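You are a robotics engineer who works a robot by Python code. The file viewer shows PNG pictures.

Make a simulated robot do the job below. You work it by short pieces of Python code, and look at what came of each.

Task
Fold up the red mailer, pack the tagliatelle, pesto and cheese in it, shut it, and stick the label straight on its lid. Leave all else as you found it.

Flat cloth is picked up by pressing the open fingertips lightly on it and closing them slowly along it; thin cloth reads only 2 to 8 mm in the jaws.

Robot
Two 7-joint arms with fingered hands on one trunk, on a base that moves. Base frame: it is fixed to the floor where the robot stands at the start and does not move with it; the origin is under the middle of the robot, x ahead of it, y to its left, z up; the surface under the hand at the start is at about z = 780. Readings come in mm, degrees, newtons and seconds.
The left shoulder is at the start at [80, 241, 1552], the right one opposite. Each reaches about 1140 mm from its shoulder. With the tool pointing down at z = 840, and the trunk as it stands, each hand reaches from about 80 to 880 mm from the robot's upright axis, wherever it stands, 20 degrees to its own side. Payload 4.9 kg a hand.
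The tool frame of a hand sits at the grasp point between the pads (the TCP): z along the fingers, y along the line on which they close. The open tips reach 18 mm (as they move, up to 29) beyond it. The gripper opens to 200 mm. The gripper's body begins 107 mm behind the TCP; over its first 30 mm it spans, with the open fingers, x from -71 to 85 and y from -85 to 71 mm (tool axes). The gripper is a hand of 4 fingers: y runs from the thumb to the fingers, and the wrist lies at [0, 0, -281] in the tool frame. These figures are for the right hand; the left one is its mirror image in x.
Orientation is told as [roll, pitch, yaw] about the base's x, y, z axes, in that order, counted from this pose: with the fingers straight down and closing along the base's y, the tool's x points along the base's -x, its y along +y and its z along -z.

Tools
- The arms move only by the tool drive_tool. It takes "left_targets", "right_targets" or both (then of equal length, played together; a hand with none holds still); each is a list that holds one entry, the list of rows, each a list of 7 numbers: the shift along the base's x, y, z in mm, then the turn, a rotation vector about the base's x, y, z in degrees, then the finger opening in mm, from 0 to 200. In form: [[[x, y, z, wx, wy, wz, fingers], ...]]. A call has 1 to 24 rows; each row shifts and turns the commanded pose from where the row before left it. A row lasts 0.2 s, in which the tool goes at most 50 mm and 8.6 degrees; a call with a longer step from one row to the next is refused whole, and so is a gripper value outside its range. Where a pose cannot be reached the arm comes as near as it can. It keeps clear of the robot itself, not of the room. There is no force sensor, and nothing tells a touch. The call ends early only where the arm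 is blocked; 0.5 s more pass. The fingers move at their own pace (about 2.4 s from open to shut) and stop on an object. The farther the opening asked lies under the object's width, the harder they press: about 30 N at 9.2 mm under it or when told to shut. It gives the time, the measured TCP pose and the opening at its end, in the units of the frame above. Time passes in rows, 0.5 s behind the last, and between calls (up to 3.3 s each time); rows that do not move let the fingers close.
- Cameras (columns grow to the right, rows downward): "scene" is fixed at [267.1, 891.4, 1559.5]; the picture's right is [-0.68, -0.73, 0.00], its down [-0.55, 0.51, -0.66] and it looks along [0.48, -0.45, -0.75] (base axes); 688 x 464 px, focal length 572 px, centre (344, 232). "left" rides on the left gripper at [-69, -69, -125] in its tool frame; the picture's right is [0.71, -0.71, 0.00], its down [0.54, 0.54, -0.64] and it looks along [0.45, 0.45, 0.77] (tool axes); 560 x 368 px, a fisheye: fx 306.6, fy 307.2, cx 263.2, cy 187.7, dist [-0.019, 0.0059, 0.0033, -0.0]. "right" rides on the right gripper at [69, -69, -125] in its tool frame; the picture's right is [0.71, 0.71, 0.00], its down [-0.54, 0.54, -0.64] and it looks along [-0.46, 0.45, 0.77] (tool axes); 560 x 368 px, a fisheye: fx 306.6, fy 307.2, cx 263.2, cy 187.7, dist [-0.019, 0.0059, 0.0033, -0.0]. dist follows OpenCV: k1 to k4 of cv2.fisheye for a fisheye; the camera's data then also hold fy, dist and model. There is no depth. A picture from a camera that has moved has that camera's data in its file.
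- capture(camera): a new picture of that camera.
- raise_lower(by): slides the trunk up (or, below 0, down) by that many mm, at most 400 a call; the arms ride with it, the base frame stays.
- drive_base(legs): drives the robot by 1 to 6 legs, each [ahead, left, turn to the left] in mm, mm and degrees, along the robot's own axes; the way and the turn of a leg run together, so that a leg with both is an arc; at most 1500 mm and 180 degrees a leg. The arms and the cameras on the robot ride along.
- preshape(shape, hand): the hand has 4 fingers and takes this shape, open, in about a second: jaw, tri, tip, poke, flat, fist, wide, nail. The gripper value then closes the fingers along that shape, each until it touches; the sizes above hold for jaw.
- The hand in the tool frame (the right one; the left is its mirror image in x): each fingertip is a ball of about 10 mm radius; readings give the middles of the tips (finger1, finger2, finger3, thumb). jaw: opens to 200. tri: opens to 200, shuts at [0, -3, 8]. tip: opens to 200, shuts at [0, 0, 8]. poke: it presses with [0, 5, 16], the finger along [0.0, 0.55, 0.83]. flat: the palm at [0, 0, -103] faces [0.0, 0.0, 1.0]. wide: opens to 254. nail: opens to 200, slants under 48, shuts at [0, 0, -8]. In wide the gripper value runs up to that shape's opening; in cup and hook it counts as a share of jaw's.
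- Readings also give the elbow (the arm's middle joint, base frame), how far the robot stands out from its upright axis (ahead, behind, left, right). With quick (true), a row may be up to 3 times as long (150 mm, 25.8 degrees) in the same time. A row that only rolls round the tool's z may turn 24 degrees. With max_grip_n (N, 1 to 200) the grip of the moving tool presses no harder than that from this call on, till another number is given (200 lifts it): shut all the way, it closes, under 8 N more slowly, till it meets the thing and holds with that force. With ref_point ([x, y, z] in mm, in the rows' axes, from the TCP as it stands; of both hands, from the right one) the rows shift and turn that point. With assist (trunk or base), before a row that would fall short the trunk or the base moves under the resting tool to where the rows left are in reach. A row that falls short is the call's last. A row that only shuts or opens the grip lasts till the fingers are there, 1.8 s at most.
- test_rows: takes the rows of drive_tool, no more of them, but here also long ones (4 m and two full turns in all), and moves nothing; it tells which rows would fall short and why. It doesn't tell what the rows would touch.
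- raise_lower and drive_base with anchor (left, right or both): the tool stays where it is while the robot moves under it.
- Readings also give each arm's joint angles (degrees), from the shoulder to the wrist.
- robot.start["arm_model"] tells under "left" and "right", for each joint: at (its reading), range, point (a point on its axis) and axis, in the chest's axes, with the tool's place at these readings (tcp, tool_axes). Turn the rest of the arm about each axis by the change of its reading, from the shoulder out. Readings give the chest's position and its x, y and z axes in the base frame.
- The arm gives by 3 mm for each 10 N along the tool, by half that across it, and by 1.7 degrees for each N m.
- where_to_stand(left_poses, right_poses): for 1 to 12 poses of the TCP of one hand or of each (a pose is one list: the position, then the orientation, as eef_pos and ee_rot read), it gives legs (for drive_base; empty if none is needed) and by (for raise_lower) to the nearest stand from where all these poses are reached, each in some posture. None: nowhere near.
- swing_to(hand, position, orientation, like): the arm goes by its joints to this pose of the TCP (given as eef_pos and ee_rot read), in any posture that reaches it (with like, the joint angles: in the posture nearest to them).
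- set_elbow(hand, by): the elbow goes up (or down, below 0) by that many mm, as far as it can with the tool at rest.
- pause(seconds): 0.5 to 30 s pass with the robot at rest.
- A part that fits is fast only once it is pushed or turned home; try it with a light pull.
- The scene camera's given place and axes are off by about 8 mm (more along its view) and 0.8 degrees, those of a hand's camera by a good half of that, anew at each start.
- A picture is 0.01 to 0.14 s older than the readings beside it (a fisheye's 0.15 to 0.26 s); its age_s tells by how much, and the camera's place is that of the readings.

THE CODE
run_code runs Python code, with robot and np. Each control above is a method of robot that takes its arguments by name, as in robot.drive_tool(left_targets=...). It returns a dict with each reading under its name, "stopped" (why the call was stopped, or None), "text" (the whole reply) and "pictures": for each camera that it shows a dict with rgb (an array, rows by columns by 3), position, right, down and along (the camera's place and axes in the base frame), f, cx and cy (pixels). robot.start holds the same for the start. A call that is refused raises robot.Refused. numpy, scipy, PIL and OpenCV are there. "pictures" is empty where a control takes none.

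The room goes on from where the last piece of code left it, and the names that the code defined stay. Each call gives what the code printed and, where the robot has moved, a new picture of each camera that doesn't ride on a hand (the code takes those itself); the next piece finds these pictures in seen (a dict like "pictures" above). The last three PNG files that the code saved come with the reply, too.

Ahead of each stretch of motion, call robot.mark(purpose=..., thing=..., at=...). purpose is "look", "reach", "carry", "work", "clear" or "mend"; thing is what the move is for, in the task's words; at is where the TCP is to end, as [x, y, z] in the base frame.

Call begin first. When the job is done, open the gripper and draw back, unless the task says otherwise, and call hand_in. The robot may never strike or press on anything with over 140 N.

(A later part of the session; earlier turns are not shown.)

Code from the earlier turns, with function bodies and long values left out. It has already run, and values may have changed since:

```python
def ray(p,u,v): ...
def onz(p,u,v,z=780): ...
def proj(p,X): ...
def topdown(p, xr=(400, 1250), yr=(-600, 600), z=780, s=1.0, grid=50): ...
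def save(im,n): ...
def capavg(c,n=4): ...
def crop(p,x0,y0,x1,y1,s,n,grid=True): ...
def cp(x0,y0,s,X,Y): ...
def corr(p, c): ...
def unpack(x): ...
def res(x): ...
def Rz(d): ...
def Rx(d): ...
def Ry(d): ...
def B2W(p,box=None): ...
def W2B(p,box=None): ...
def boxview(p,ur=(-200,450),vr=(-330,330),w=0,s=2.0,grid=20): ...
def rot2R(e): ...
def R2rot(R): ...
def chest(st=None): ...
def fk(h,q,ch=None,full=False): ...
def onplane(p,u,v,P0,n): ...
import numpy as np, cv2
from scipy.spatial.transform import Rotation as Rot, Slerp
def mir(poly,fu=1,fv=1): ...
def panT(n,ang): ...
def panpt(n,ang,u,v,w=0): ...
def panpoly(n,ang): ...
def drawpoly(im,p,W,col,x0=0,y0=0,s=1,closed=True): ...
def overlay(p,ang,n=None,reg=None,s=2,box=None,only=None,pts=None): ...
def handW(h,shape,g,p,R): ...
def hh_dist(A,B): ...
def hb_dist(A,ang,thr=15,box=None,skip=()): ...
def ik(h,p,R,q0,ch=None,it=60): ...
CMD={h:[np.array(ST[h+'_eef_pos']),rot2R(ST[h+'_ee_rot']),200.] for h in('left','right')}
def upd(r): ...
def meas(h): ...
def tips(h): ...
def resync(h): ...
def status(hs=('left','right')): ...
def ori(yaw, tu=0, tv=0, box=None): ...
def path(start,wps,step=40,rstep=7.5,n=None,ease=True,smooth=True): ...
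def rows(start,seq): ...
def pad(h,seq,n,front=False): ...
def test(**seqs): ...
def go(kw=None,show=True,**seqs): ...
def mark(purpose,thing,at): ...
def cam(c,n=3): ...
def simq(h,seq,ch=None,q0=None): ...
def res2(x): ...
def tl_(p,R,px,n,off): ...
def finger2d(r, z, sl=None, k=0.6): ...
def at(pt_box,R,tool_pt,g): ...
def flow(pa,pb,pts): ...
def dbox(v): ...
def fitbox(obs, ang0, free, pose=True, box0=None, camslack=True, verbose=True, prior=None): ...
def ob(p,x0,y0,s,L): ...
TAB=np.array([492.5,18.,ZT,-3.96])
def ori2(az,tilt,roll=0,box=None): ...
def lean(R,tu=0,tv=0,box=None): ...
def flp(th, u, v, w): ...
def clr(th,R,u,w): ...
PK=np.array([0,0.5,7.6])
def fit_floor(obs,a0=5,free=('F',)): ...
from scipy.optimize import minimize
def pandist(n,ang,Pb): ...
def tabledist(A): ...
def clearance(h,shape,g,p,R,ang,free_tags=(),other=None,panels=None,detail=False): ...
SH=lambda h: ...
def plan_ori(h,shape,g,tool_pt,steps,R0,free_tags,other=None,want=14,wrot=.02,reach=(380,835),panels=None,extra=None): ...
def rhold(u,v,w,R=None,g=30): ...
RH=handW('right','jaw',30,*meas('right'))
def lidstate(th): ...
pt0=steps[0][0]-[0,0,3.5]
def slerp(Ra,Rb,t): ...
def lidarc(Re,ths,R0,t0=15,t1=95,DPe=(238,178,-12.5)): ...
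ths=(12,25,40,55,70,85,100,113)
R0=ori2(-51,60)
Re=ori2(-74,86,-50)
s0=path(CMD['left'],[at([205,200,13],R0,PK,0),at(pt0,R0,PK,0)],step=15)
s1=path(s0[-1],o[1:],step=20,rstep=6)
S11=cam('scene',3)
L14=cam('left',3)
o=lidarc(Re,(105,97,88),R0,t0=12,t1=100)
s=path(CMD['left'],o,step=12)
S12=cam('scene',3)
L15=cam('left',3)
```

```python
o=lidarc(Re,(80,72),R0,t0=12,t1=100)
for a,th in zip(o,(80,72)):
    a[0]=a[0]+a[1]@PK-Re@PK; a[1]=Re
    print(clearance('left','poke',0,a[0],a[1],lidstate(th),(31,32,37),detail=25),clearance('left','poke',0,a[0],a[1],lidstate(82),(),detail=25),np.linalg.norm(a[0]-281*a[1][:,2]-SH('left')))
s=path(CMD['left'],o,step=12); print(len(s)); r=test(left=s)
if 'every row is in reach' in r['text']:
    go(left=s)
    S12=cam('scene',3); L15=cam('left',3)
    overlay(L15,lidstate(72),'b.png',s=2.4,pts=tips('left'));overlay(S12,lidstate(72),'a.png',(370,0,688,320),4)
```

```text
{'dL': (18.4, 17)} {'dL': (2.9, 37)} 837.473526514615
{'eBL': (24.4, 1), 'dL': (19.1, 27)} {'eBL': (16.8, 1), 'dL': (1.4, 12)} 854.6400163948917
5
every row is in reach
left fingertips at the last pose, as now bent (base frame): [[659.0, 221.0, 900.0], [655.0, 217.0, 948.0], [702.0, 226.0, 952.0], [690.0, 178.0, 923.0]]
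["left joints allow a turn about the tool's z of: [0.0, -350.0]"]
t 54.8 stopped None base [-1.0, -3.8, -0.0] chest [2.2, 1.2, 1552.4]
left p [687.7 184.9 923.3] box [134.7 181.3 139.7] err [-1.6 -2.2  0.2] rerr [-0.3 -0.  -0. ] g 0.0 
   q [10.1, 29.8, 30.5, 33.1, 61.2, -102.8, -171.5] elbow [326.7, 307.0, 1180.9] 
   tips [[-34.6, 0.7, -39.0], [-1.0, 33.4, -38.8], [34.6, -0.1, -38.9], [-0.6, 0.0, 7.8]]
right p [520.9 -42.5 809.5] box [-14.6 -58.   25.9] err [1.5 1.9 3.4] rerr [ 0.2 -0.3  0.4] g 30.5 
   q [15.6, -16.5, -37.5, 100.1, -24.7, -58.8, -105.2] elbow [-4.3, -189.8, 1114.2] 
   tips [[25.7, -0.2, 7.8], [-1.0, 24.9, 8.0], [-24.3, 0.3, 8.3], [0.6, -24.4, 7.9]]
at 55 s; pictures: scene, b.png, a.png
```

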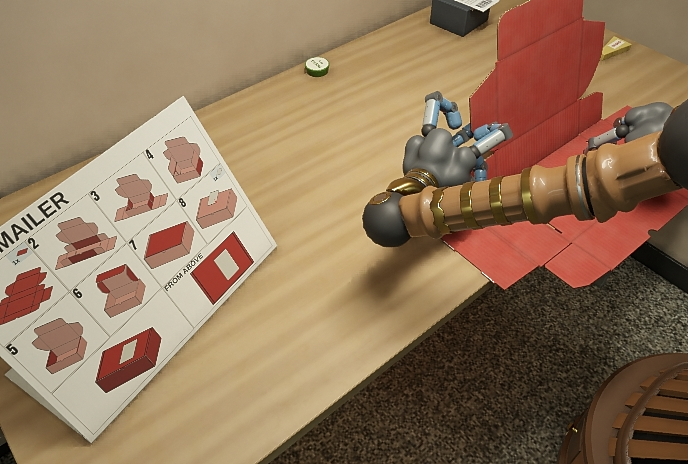

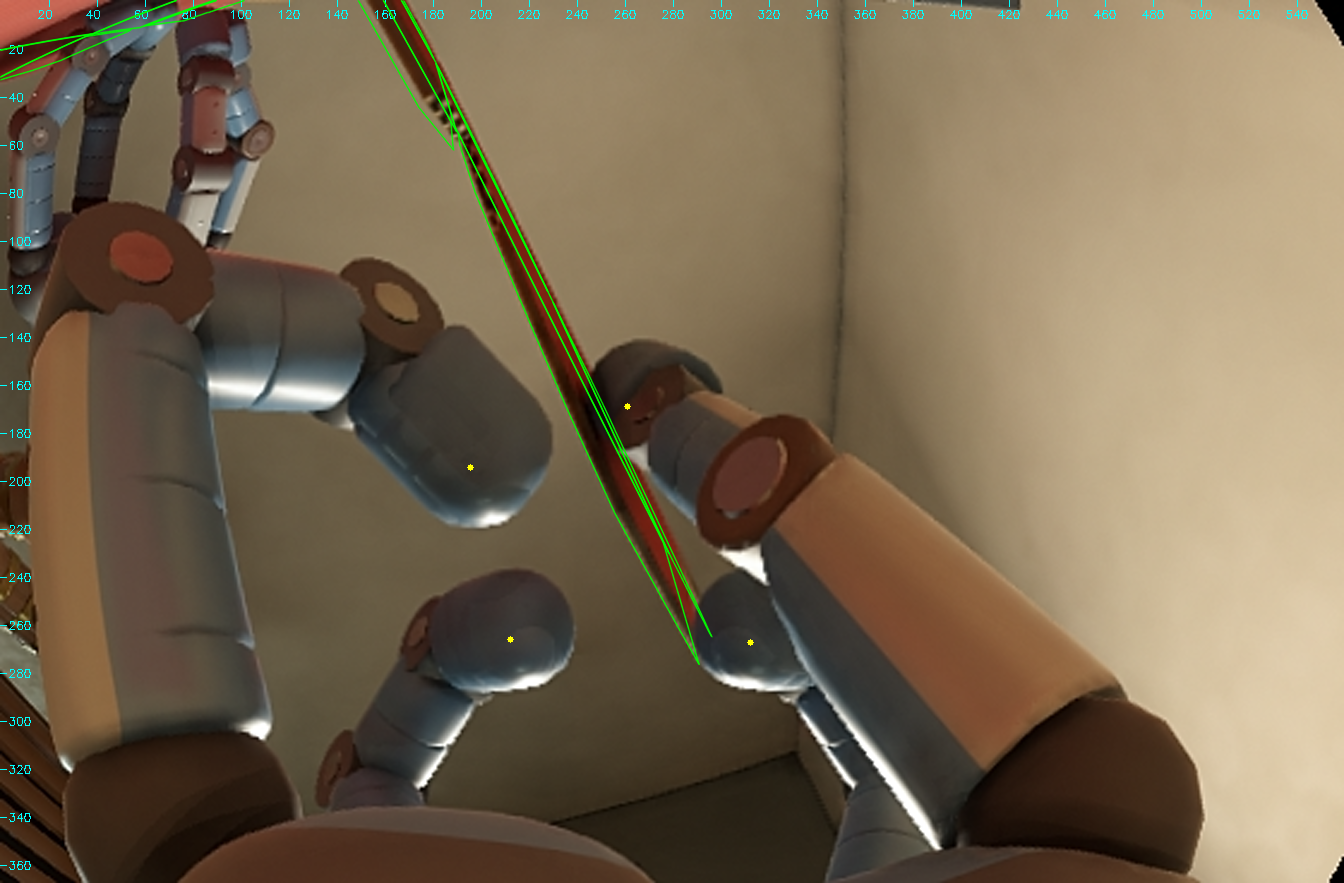

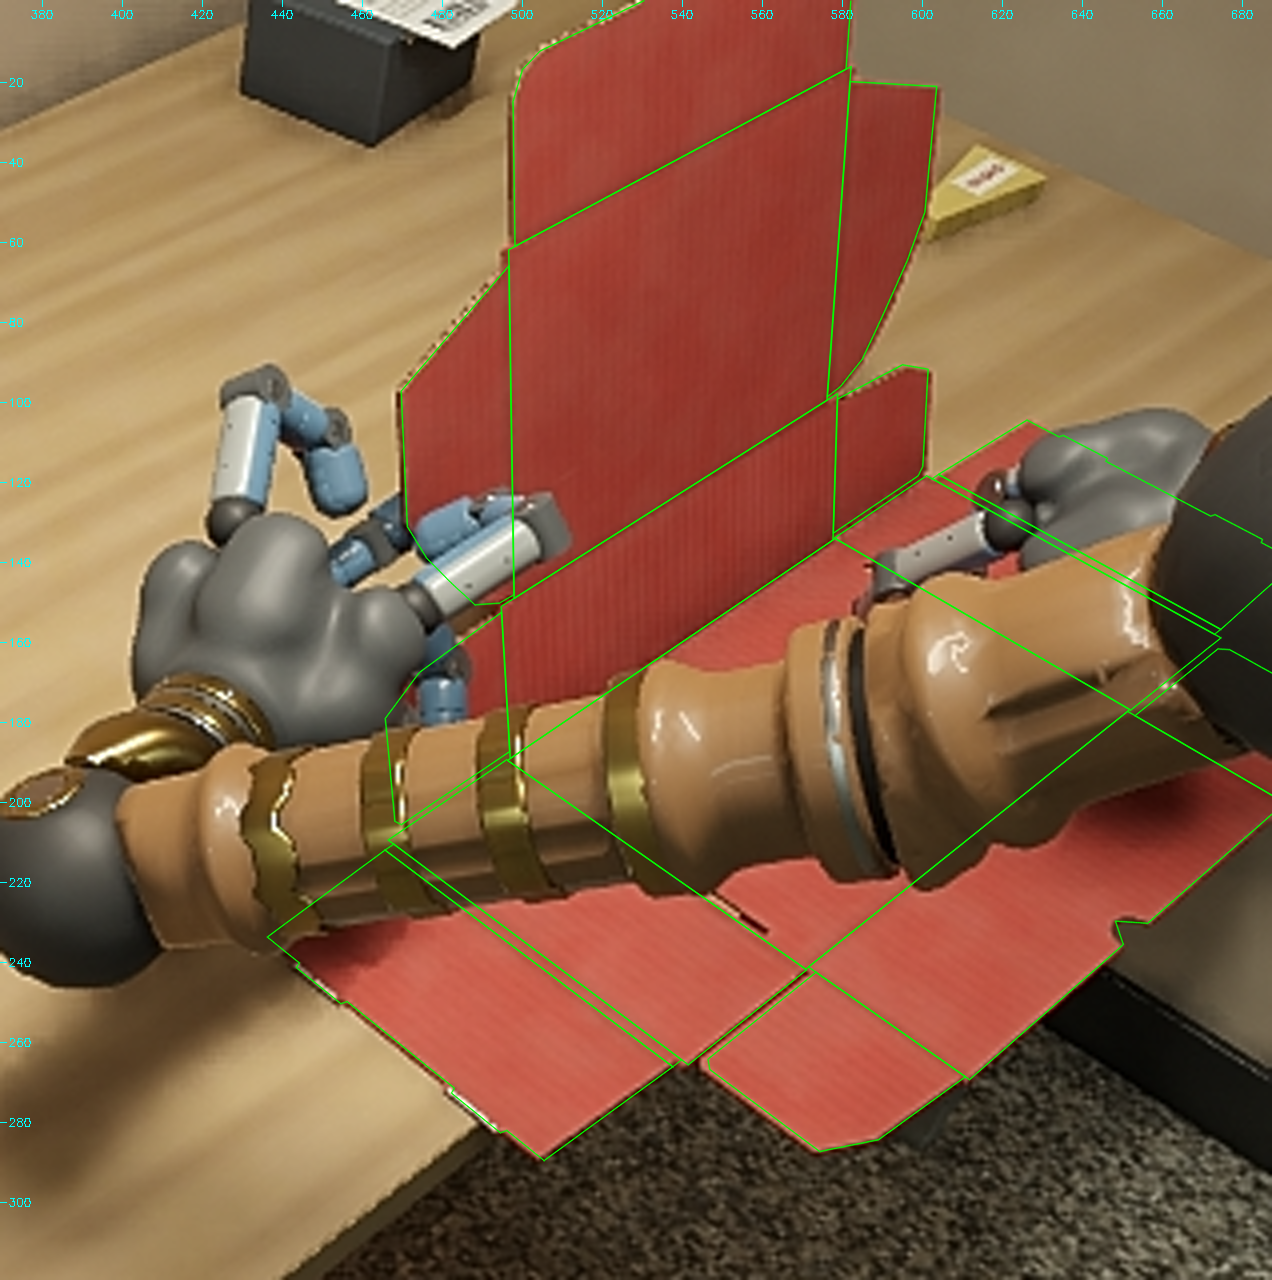

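```python
from scipy.ndimage import map_coordinates, gaussian_filter
def redness(p):
    if 'red' not in p:
        a=p['rgb'].astype(np.float32)+4; p['red']=gaussian_filter(np.clip((a[...,0]/a[...,1]-1.5)/0.45,0,1)*np.clip((a[...,2]/a[...,1]-.62)/.12,0,1),.6)
    return p['red']
def edgescore(p,ang,panels,box=None,d=1.3):
    m=redness(p); sc=0
    for n in panels:
        uv=[]; W=B2W(panpoly(n,ang),box); c=proj(p,W.mean(0))
        for i in range(len(W)):
            L=np.linalg.norm(W[(i+1)%len(W)]-W[i]); k=max(2,int(L/4)); q=proj(p,np.linspace(W[i],W[(i+1)%len(W)],k+1)); mid=(q[1:]+q[:-1])/2; t=q[1:]-q[:-1]; nn=np.stack([t[:,1],-t[:,0]],1); ln=np.linalg.norm(nn,axis=1)[:,None]+1e-9; nn/=ln
            nn*=np.sign(((mid-c)*nn).sum(1))[:,None]
            ins=map_coordinates(m,(mid-d*nn)[:,::-1].T,order=1,cval=0); out=map_coordinates(m,(mid+d*nn)[:,::-1].T,order=1,cval=1)
            sc+=(np.maximum(0,ins-out)*ln[:,0]).sum()
    return sc
def fitlid(p,lo,hi,base={}):
    best=max((edgescore(p,{**base,'B':b,'lid':l},['lid','tuck','dR','eBR','dL']),b,l) for b in np.arange(lo,hi,1.) for l in (-4,0,4,8))
    so=minimize(lambda x:-edgescore(p,{**base,'B':x[0],'lid':x[1]},['lid','tuck','dR','eBR','dL']),best[1:],method='Nelder-Mead',options=dict(xatol=.1,fatol=.1,initial_simplex=np.array(best[1:])+np.array([[0,0],[1,0],[0,2]])))
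    return so.x.round(1),round(-so.fun)
print(fitlid(S12,60,85))
mark('look','red mailer: where the back wall stands free',CMD['left'][0])
for th in (63,54,45,36,27):
    a=lidarc(Re,(th,),R0,t0=12,t1=90)[0]
    go(left=path(CMD['left'],[a],step=14,rstep=6,ease=False),show=False)
    S13=cam('scene',2); x,sc=fitlid(S13,th-5,th+20); print(th,x,sc)
    if x[0]+.45*x[1]>th+3.5: break
L16=cam('left',2); status()
overlay(L16,{'B':x[0],'lid':x[1]},'b.png',s=2,pts=tips('left'));overlay(S13,{'B':x[0],'lid':x[1]},'a.png',(370,0,688,320),3.5)
```

```text
(array([72.3,  2.5]), 250)
["left joints allow a turn about the tool's z of: [30.0, -320.0]"]
63 [65.   0.5] 278
["left joints allow a turn about the tool's z of: [30.0, -320.0]"]
54 [56.2  0.4] 279
["left joints allow a turn about the tool's z of: [40.0, -310.0]"]
45 [48.2 -0.5] 283
["left joints allow a turn about the tool's z of: [50.0, -330.0]"]
36 [39.3 -1.1] 302
["left joints allow a turn about the tool's z of: [50.0, -300.0]"]
27 [37.7 -0.7] 301
t 59.6 stopped None base [-1.0, -3.8, -0.0] chest [2.0, 0.9, 1552.6]
left p [763.  173.  843.6] box [210.7 175.   60. ] err [-1.6 -3.  -1.2] rerr [-0.1 -0.3  0.2] g 0.0 
   q [-5.3, 22.9, 37.9, 48.4, 55.6, -74.4, -117.9] elbow [286.7, 246.4, 1153.1] 
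   tips [[-34.6, 0.7, -39.0], [-1.0, 33.4, -38.8], [34.6, -0.1, -38.9], [0.0, -0.2, 8.4]]
right p [520.8 -42.2 809.7] box [-14.7 -57.7  26.1] err [1.4 2.2 3.6] rerr [ 0.3 -0.4  0.3] g 30.4 
   q [15.7, -16.4, -37.7, 100.0, -24.9, -58.9, -104.9] elbow [-3.7, -191.4, 1113.5] 
   tips [[25.7, -0.2, 7.8], [-1.0, 24.9, 8.0], [-24.3, 0.3, 8.3], [0.6, -24.4, 7.9]]
at 60 s; pictures: scene, b.png, a.png
```

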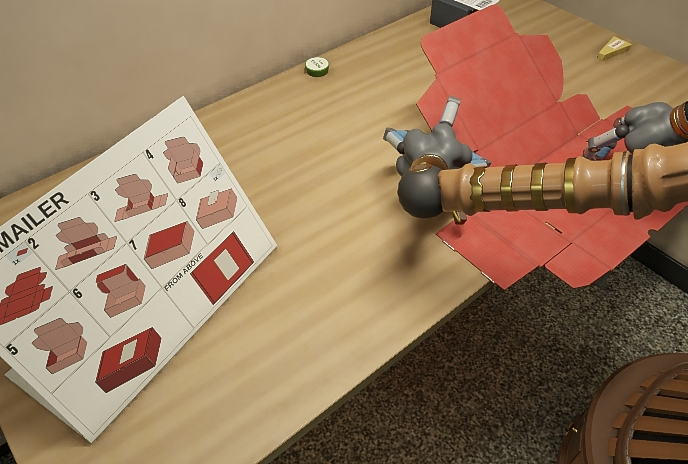

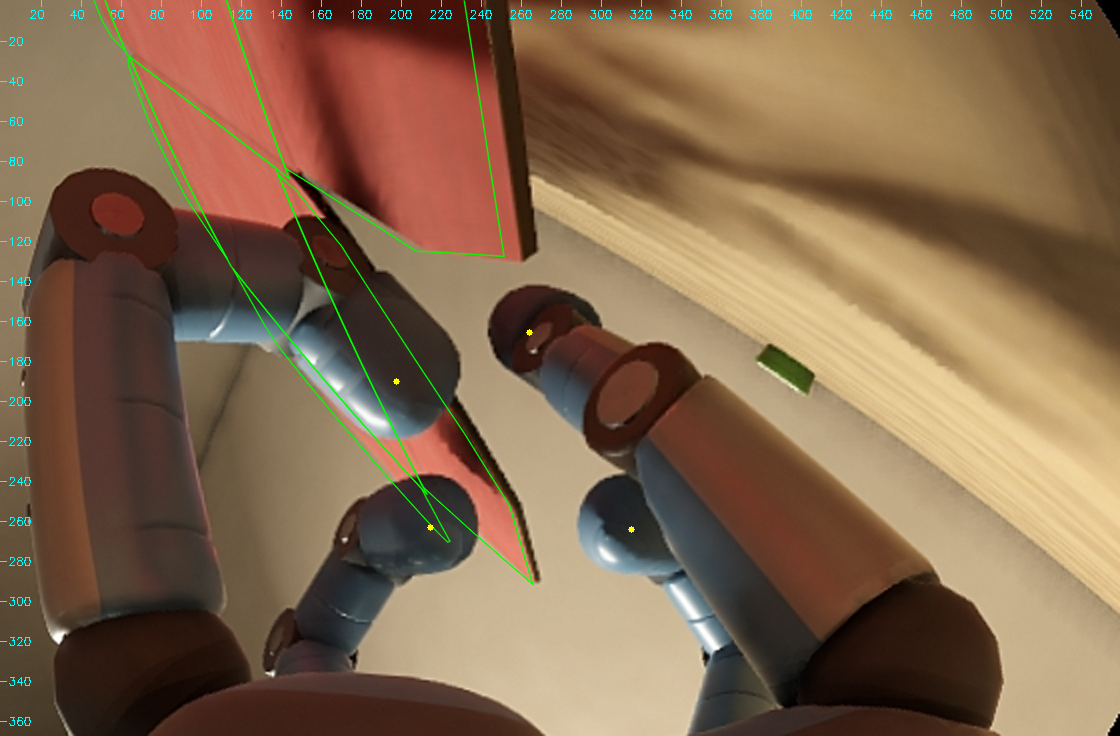

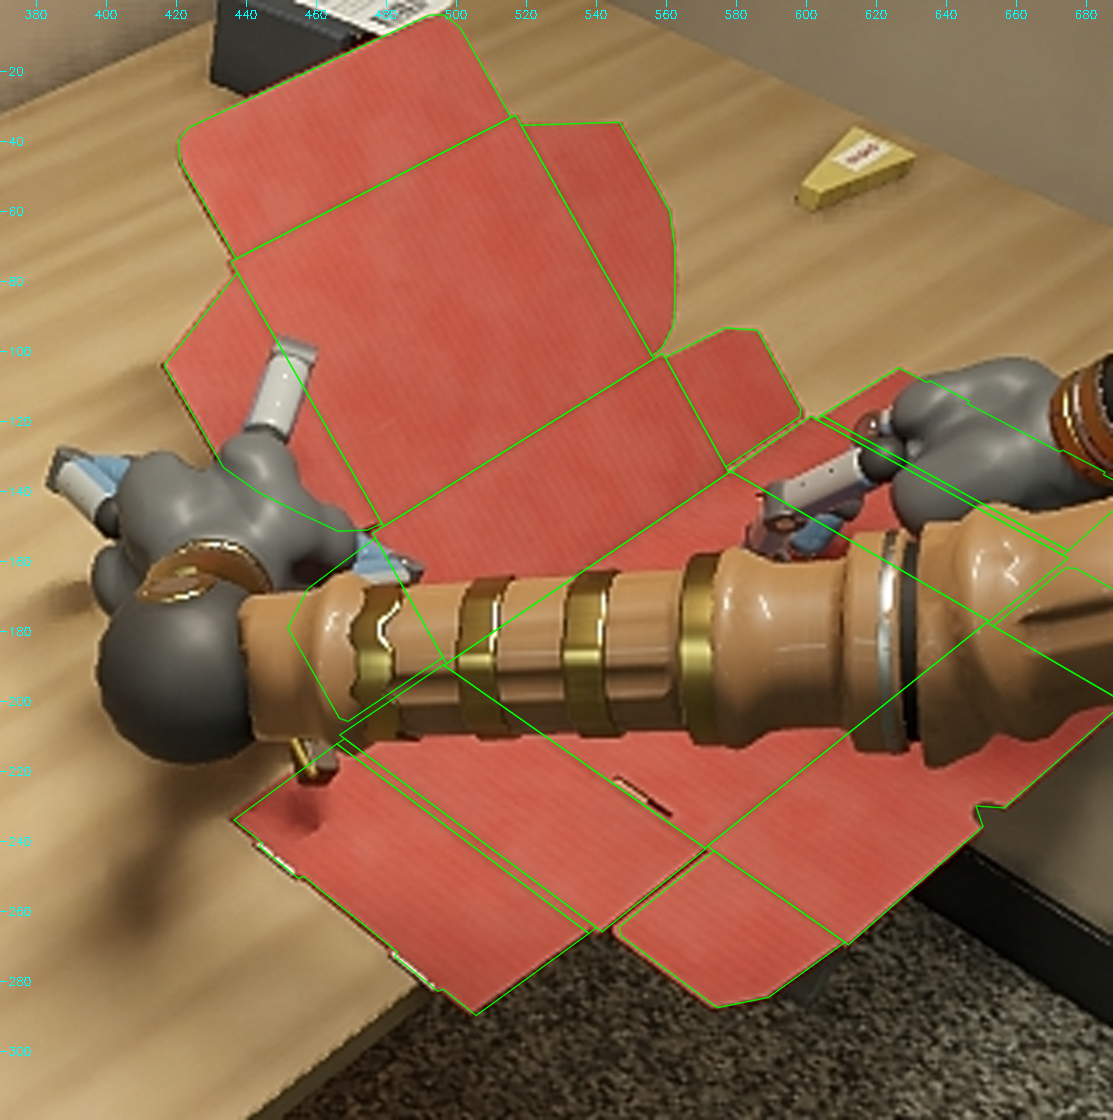

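```python
resync('left'); CMD['right'][0]=meas('right')[0]; PK=np.array([0,0.3,7.9])
Rs=lean(ori(45),tv=22)
sR=path(CMD['right'],[[CMD['right'][0]+[0,0,22],lean(ori(45),tu=28),34],rhold(-15,-190,62,lean(ori(45),tu=14,tv=12),45),rhold(12,-278,32,Rs,50),rhold(15,-283,17,Rs,50)],step=36)
sR+=path(sR[-1],[rhold(15,-283,4.5,Rs,50)],step=5,ease=False)
RH=handW('right','jaw',50,*rhold(15,-283,10,Rs,50)[:2])
def lidstate(th): return {'B':th,'lid':np.interp(th,[38,90,160],[0,3,3]),'dL':np.interp(th,[38,90,160],[0,3,4])}
KO={38:CMD['left'][1],55:ori2(-66,78,-8),75:ori2(-74,86,-5),115:ori2(-78,86,0),140:ori2(-90,66,0),168:ori2(-98,50,0)}
def kori(K,x):
    ks=sorted(K); return Slerp(ks,Rot.from_matrix([K[k] for k in ks]))(float(np.clip(x,ks[0],ks[-1]))).as_matrix()
def lid2(th):
    f=np.clip((th-38)/35,0,1); dp=np.array([230,173,-12.5])*(1-f)+f*np.array([248,180,-12.5])
    return at(panpt('dL',lidstate(th),*dp),kori(KO,th),PK,0)
T=(38,48,58,70,82,94,106,118,130,142,154,168)
for th in T:
    a=lid2(th); print(th,round(np.linalg.norm(a[0]-281*a[1][:,2]-SH('left'))),clearance('left','poke',0,a[0],a[1],lidstate(th),(31,32,37),RH,detail=15),clearance('right','jaw',50,*rhold(15,-283,10,Rs,50)[:2],lidstate(th),(),detail=20,panels=['eBR','dR','lid']))
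sL=path(CMD['left'],[lid2(th) for th in T],step=24,rstep=6); print(len(sL),len(sR)); test(left=sL); test(right=sR)
```

```text
38 805 {} {'table': (2.3, 7)}
48 826 {} {'table': (2.3, 7)}
58 841 {} {'table': (2.3, 7)}
70 842 {'dL': (14.8, 12)} {'table': (2.3, 7)}
82 829 {'dL': (8.7, 11)} {'table': (2.3, 7)}
94 810 {'dL': (10.5, 11)} {'table': (2.3, 7)}
106 797 {} {'eBR': (13.6, 21), 'table': (2.3, 7)}
118 786 {} {'eBR': (9.7, 21), 'table': (2.3, 7)}
130 762 {'dL': (14.7, 7)} {'eBR': (10.4, 21), 'table': (2.3, 7)}
142 744 {'dL': (12.3, 1)} {'eBR': (13.2, 22), 'table': (2.3, 7)}
154 734 {'dL': (14.0, 1)} {'eBR': (15.2, 27), 'table': (2.3, 7)}
168 731 {} {'table': (2.3, 7)}
20 12
every row is in reach
left fingertips at the last pose, as now bent (base frame): [[457.0, 243.0, 853.0], [485.0, 214.0, 879.0], [523.0, 229.0, 853.0], [482.0, 201.0, 823.0]]
every row is in reach
right fingertips at the last pose, as now bent (base frame): [[513.0, -264.0, 778.0], [516.0, -231.0, 791.0], [550.0, -235.0, 791.0], [548.0, -267.0, 778.0]]
at 60 s; pictures: scene
```

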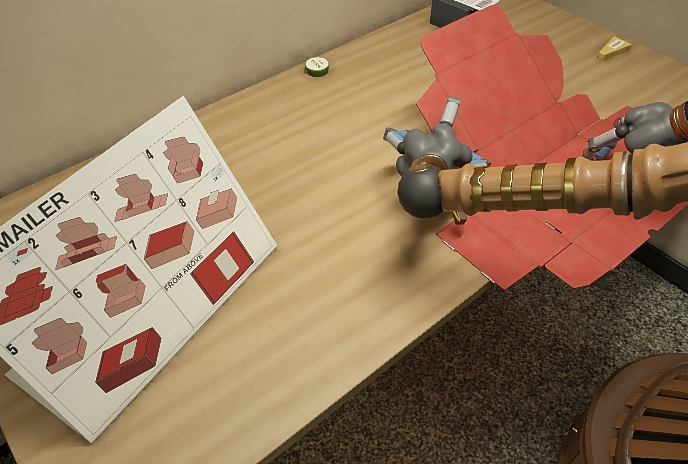

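```python
up=np.array([0,0,12.])
def U(a): return [a[0]+up,a[1],a[2]]
sR=path(CMD['right'],[[CMD['right'][0]+[0,0,34],lean(ori(45),tu=28),34],U(rhold(-15,-190,55,lean(ori(45),tu=14,tv=12),45)),U(rhold(14,-281,26,Rs,50))],step=36)
mark('reach','red mailer: right side flap, to pin it',rhold(15,-283,10,Rs,50)[0])
go(right=sR); resync('right')
go(right=path(CMD['right'],[rhold(15,-283,4.5,Rs,50)],step=8,ease=False)); print(W2B(tips('right')))
S14=cam('scene',2); print(fitlid(S14,30,45))
```

```text
["right joints allow a turn about the tool's z of: [310.0, -20.0]"]
t 62.4 stopped None base [-1.0, -3.8, -0.0] chest [4.6, 0.0, 1552.0]
left p [762.8 172.2 845.2] box [210.5 174.2  61.6] err [-0.2 -0.8  1.6] rerr [ 0.1 -0.   0. ] g 0.0 
   q [-5.6, 22.6, 37.9, 49.1, 55.8, -74.5, -117.6] elbow [282.6, 248.6, 1151.7] 
   tips [[-34.6, 0.7, -39.0], [-1.0, 33.4, -38.8], [34.6, -0.1, -38.9], [0.0, -0.2, 8.4]]
right p [ 532.4 -248.3  825.7] box [  12.3 -262.4   42.1] err [ -1.8  -1.2 -12.6] rerr [ 0.5 -0.1 -0.1] g 49.8 
   q [27.6, -0.1, -12.9, 93.5, 22.2, -96.9, -143.3] elbow [120.2, -252.1, 1104.8] 
   tips [[34.5, -0.4, 8.1], [-0.8, 34.7, 9.0], [-34.8, -0.2, 8.1], [-0.3, -34.3, 7.6]]
["right joints allow a turn about the tool's z of: [310.0, -20.0]"]
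t 63.5 stopped None base [-1.0, -3.8, -0.0] chest [4.0, 0.7, 1551.2]
left p [762.4 172.6 845.2] box [210.1 174.6  61.6] err [-0.6 -0.4  1.6] rerr [ 0.1 -0.   0. ] g 0.0 
   q [-5.5, 22.7, 37.9, 48.8, 55.8, -74.4, -117.8] elbow [281.3, 247.9, 1152.5] 
   tips [[-34.6, 0.7, -39.0], [-1.0, 33.4, -38.8], [34.6, -0.1, -38.9], [0.0, -0.2, 8.4]]
right p [ 535.  -251.9  808.3] box [  15.2 -265.8   24.7] err [-0.1 -2.7  3.5] rerr [-0.7 -0.3  0.1] g 49.9 
   q [27.3, 0.3, -13.0, 90.9, 21.2, -94.3, -144.0] elbow [120.2, -250.5, 1105.3] 
   tips [[33.4, 1.8, 7.2], [-0.8, 34.7, 9.0], [-34.8, -0.2, 8.1], [0.6, -30.6, 7.8]]
[[  -9.62 -283.98    9.69]
 [  -8.86 -239.14   25.31]
 [  39.86 -240.     26.23]
 [  36.49 -283.44    9.54]]
(array([37.8, -1.1]), 302)
at 63 s; pictures: scene
```

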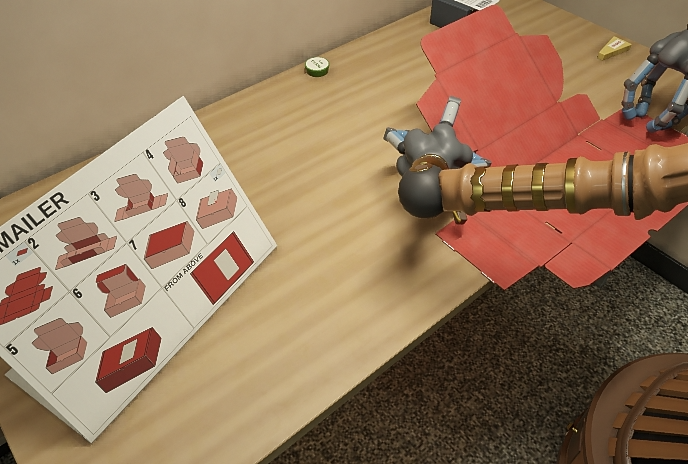

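```python
T=(38,48,58,70,82,94,106,118,130,142,150)
sL=path(CMD['left'],[lid2(th) for th in T],step=24,rstep=6); print(len(sL))
mark('work','red mailer: back crease, fold it right over',sL[-1][0])
go(left=sL)
S15=cam('scene',3); L17=cam('left',3); R11=cam('right',3)
overlay(L17,lidstate(150),'b.png',s=2.2,pts=tips('left'));overlay(S15,lidstate(150),'a.png',(400,40,688,340),4);overlay(R11,lidstate(150),'c.png',s=2.2)
```

```text
17
["left joints allow a turn about the tool's z of: [50.0, -290.0]"]
t 67.5 stopped None base [-1.0, -3.8, -0.0] chest [3.4, 1.5, 1551.8]
left p [501.8 206.2 873.2] box [-52.3 188.6  89.6] err [-0.2  0.9  1. ] rerr [-0.1  0.1 -0. ] g 0.0 
   q [5.2, 7.1, 22.5, 75.3, 49.5, -114.5, -116.2] elbow [170.8, 265.4, 1112.4] 
   tips [[-34.6, 0.7, -39.0], [-1.0, 33.4, -38.8], [34.6, -0.1, -38.9], [-0.7, 0.4, 7.0]]
right p [ 534.8 -251.9  810.1] box [  15.  -265.8   26.5] err [-0.3 -2.7  5.3] rerr [-1.  -0.3 -0. ] g 49.5 
   q [27.2, 0.3, -13.1, 91.1, 21.0, -94.4, -143.8] elbow [122.2, -254.7, 1104.9] 
   tips [[33.9, 0.8, 8.3], [-0.8, 34.7, 9.0], [-34.8, -0.2, 8.1], [0.2, -34.2, 6.8]]
at 67 s; pictures: scene, b.png, a.png, c.png
```

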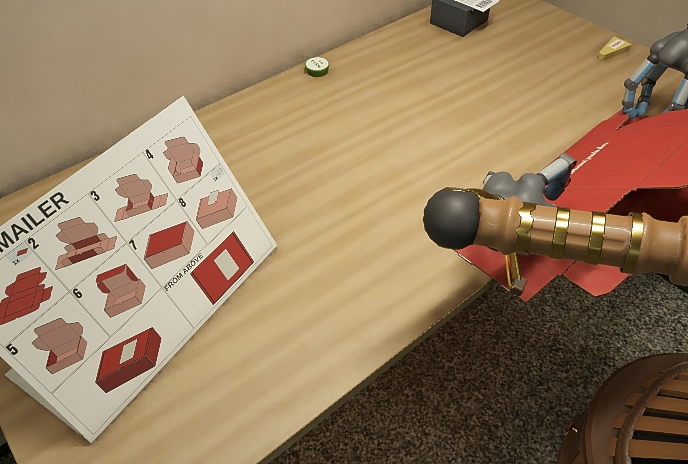

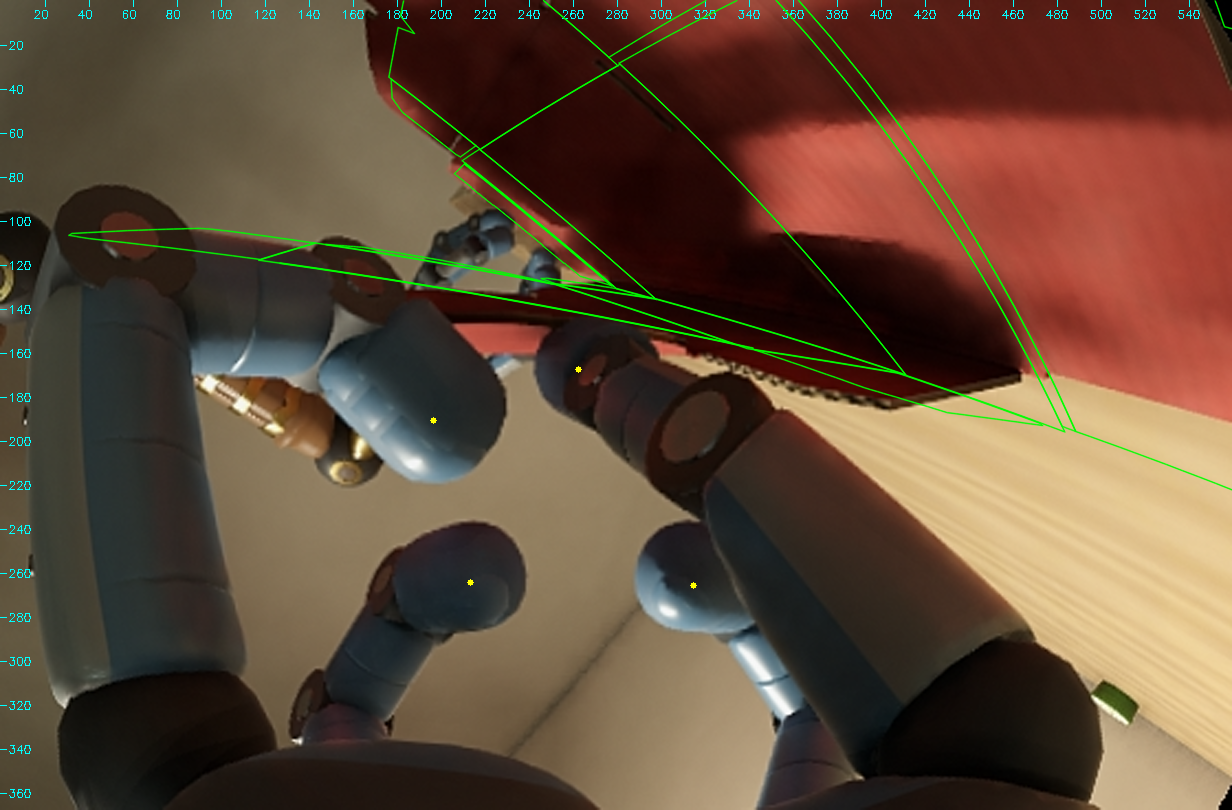

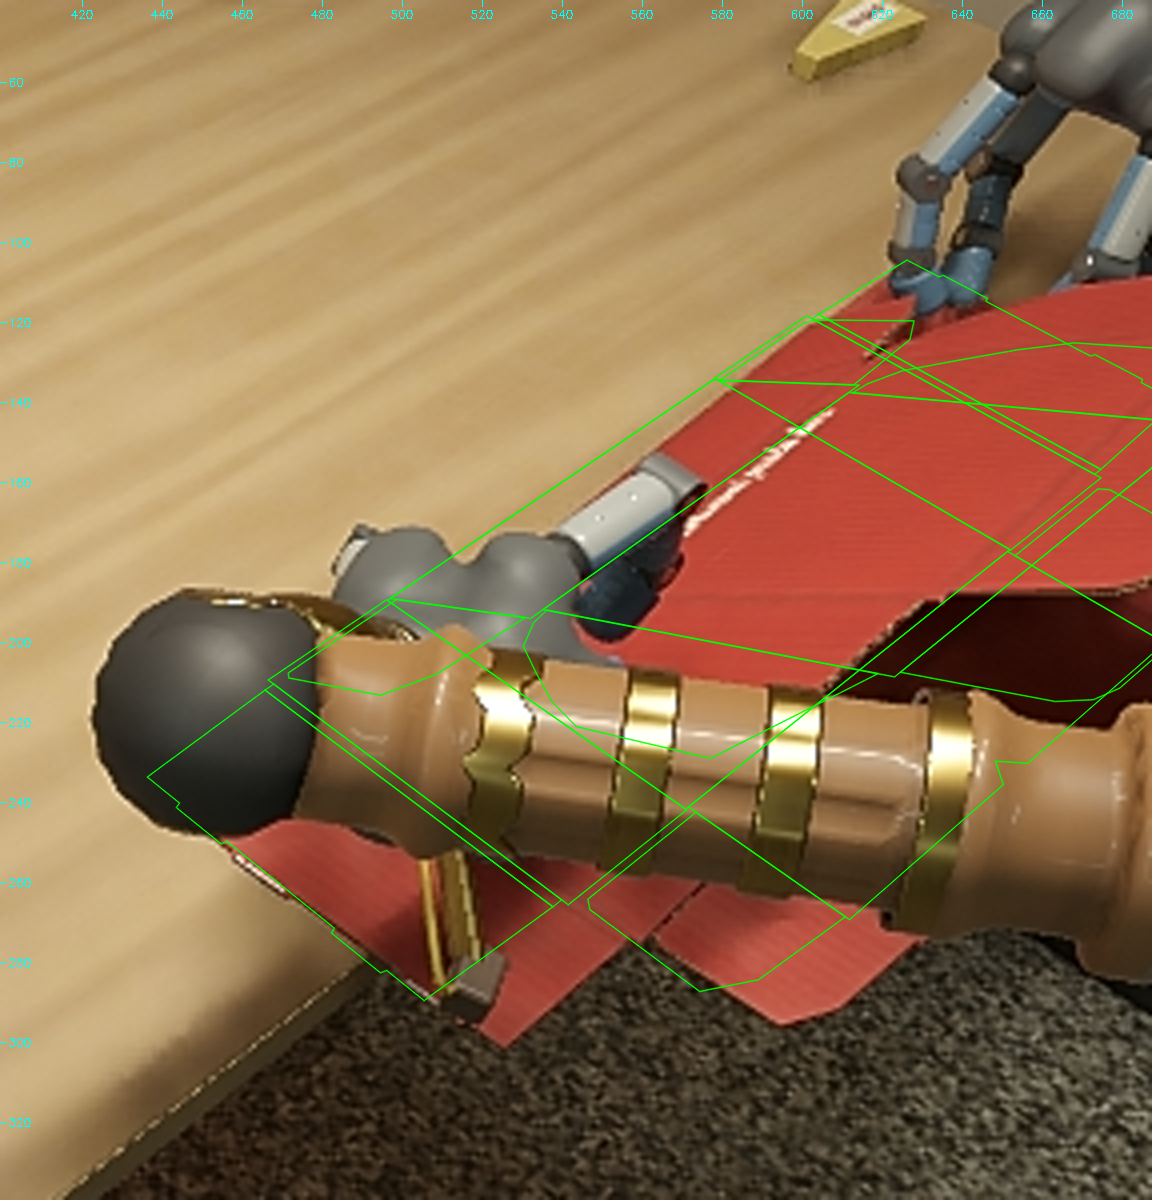

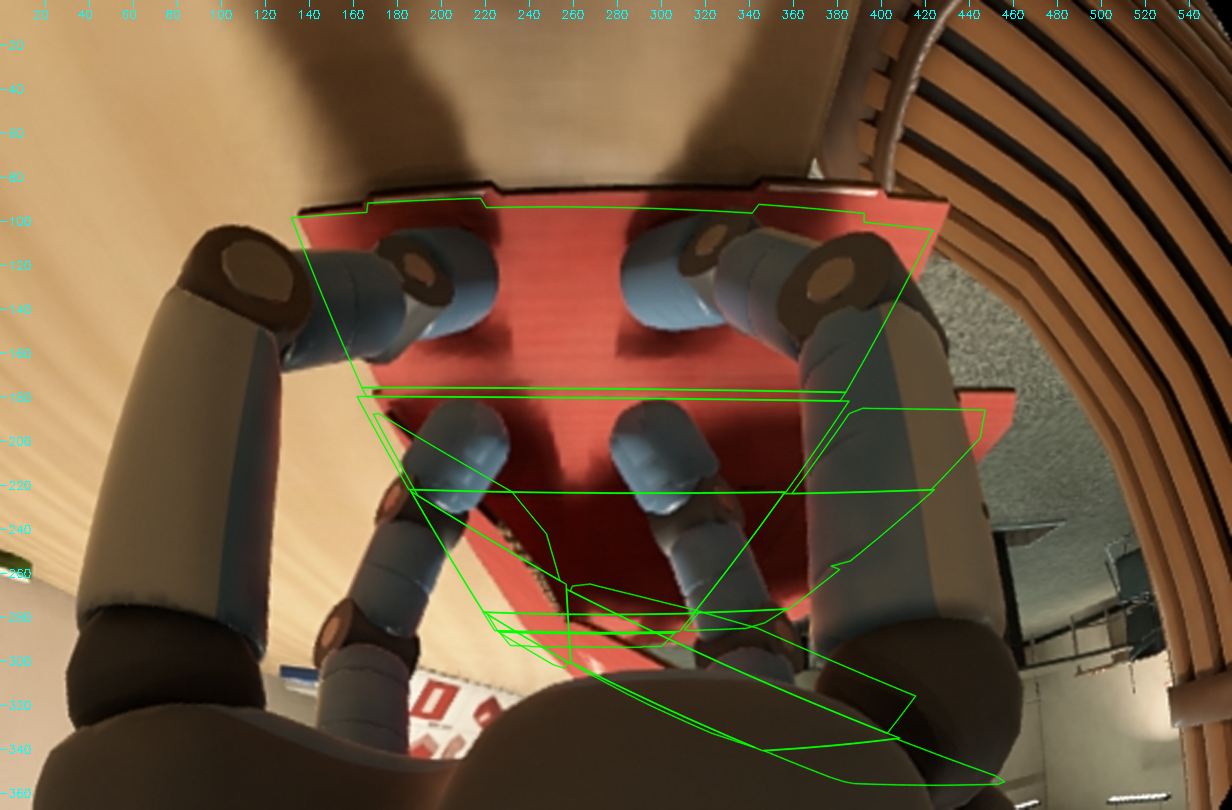

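```python
crop(S15,440,90,688,320,5,'a.png'); crop(L17,150,0,500,200,4,'b.png'); crop(R11,110,60,480,330,3.6,'c.png')
```

```text
at 67 s; pictures: a.png, b.png, c.png
```

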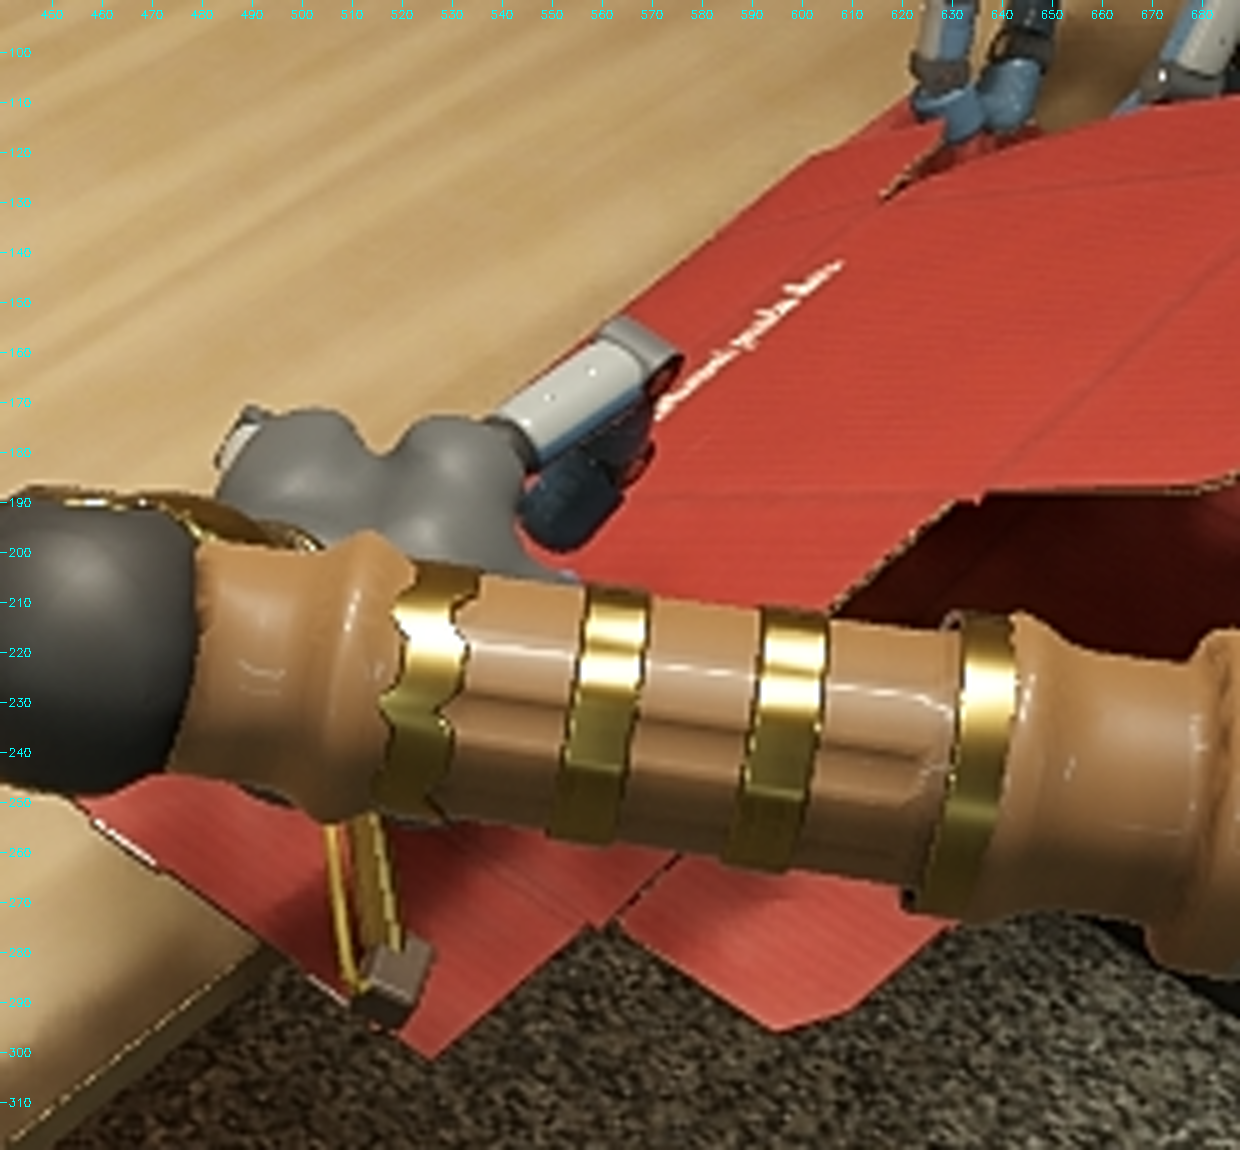

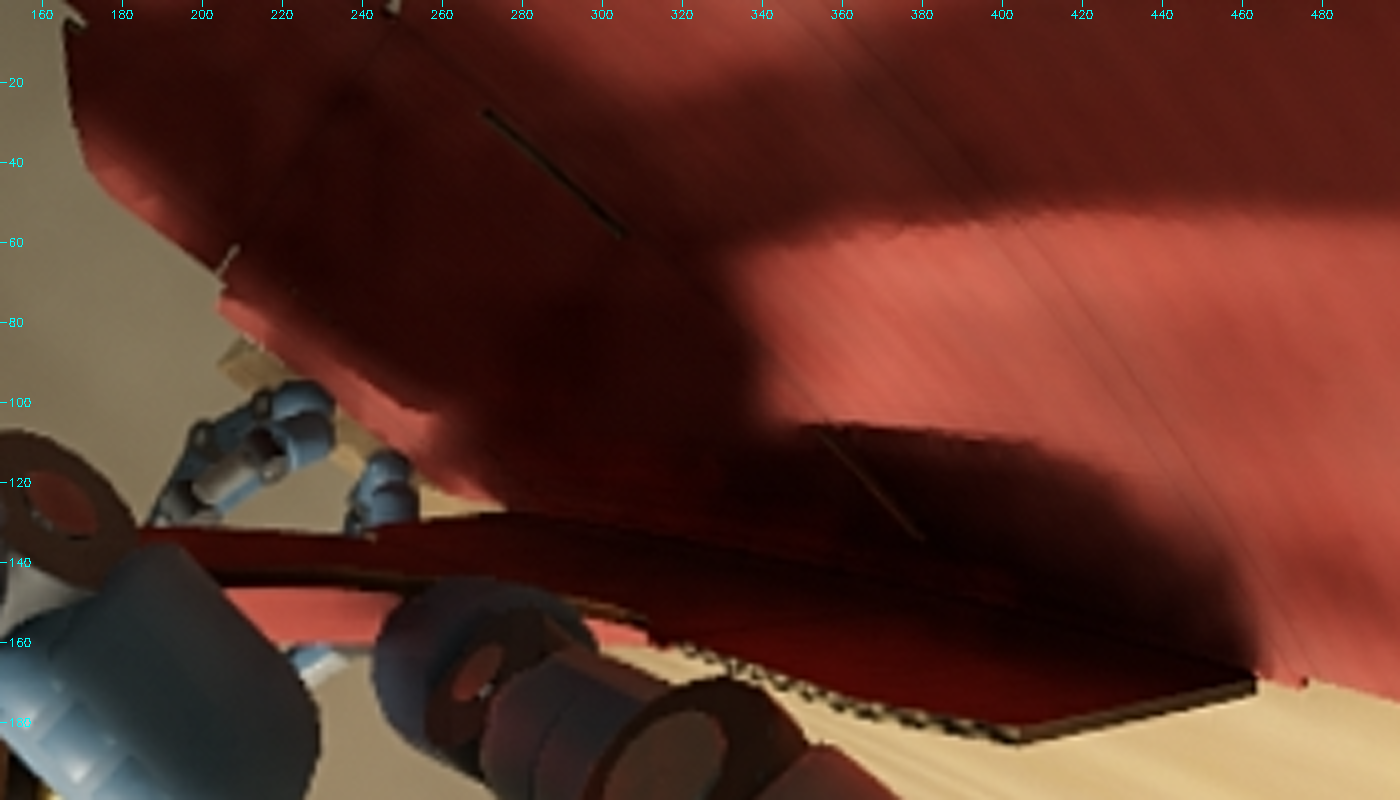

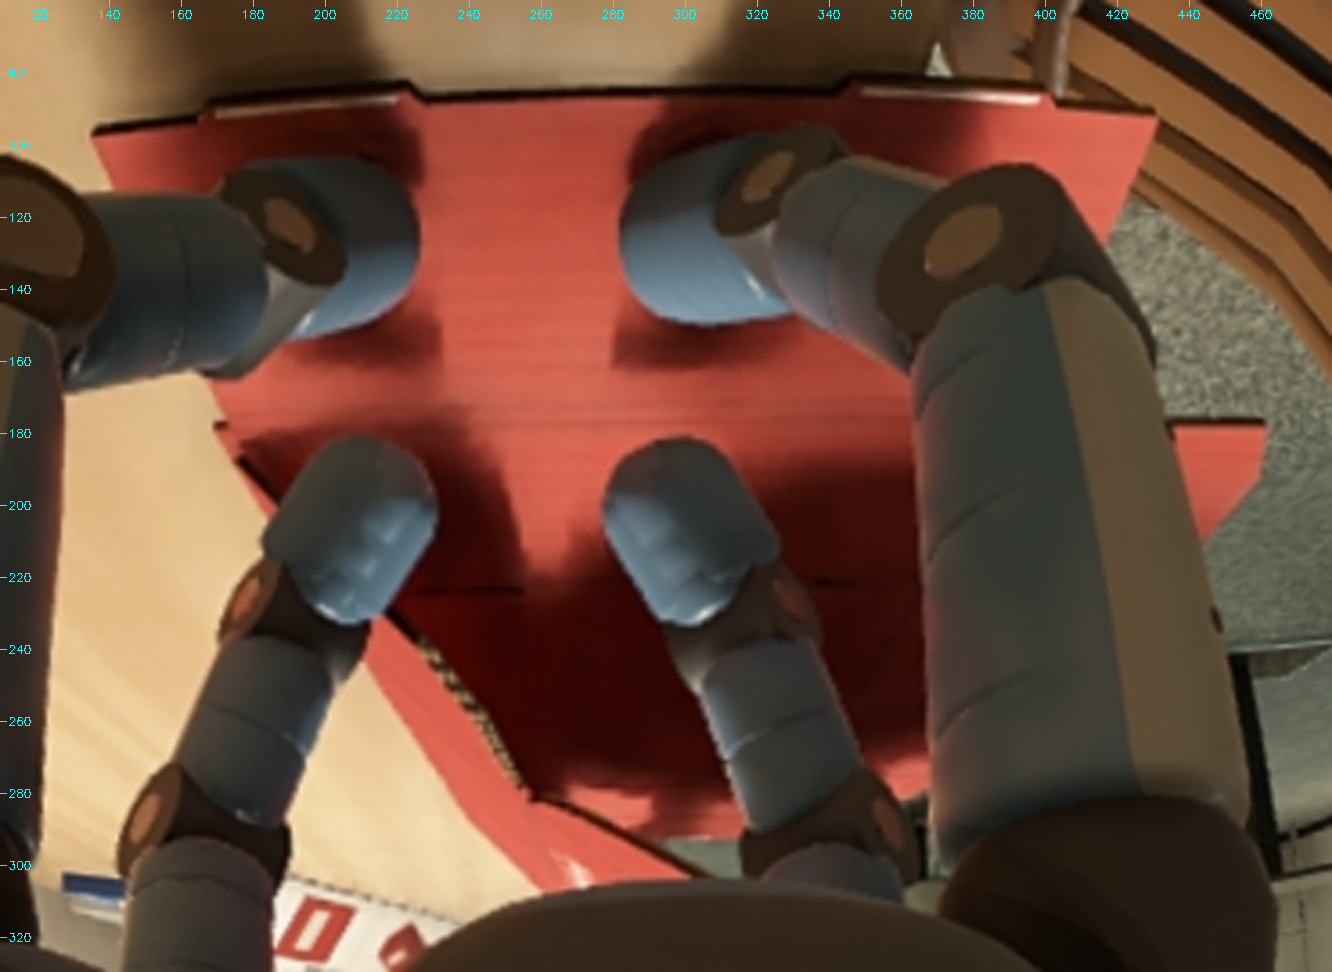

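```python
o=ob(S15,440,90,5,[('iL',(-80,303.6),430,1058),('oL',(-86.9,216.8),602,929),('eFL',(-150.5,211.7),777,1031),('eFL',(-162.9,187.4),851,1009),('lid',(336,120.6,-2.5),977,503),('B',(169.5,-126,-2.5),881,198)])
o+=ob(R11,110,60,3.6,[('iR',(80,-303.6),93,137),('iR',(-80,-303.6),1158,117),('oR',(86.9,-216.8),216,429),('eFR',(-150.5,-211.7),1266,424)])
o+=ob(L17,150,0,4,[('floor',(-45.4,126.5),556,173),('oL',(86.9,216.8),1307,679),('eBL',(150.5,211.7),1018,733)])
b,a=fitbox(o,lidstate(140),['B','lid'])
BOX=b; ANG=a
print(W2B(tips('left')),W2B(tips('right')))
R_,t_=panT('dL',a); print('tip on flap',(W2B(tips('left'))[3]-t_)@R_)
print('table edge',W2B(TAB[:3]+np.outer([-300,0,300],Rz(TAB[3])[:,1])))
overlay(L17,a,'b.png',s=2.2,pts=tips('left'));overlay(S15,a,'a.png',(400,40,688,340),4)
```

```text
box [520.4   12.77 783.6   -0.97] {'B': (np.float64(135.5), np.float64(0.5)), 'lid': (np.float64(10.4), np.float64(0.9))} sd [0.44 0.49 0.1 ] rms 0.63 max 1.3
[[-52.69 230.22 109.35]
 [-21.16 210.35 137.8 ]
 [ 16.13 223.01 108.85]
 [-23.24 186.92  86.49]] [[  -6.6  -281.8    10.18]
 [  -3.51 -236.38   26.92]
 [  45.07 -240.13   27.9 ]
 [  41.81 -286.03   11.61]]
tip on flap [226.3  187.07   0.16]
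table edge [[ -43.64 -294.83   -2.3 ]
 [ -27.99    4.76   -2.3 ]
 [ -12.33  304.35   -2.3 ]]
at 67 s; pictures: b.png, a.png
```

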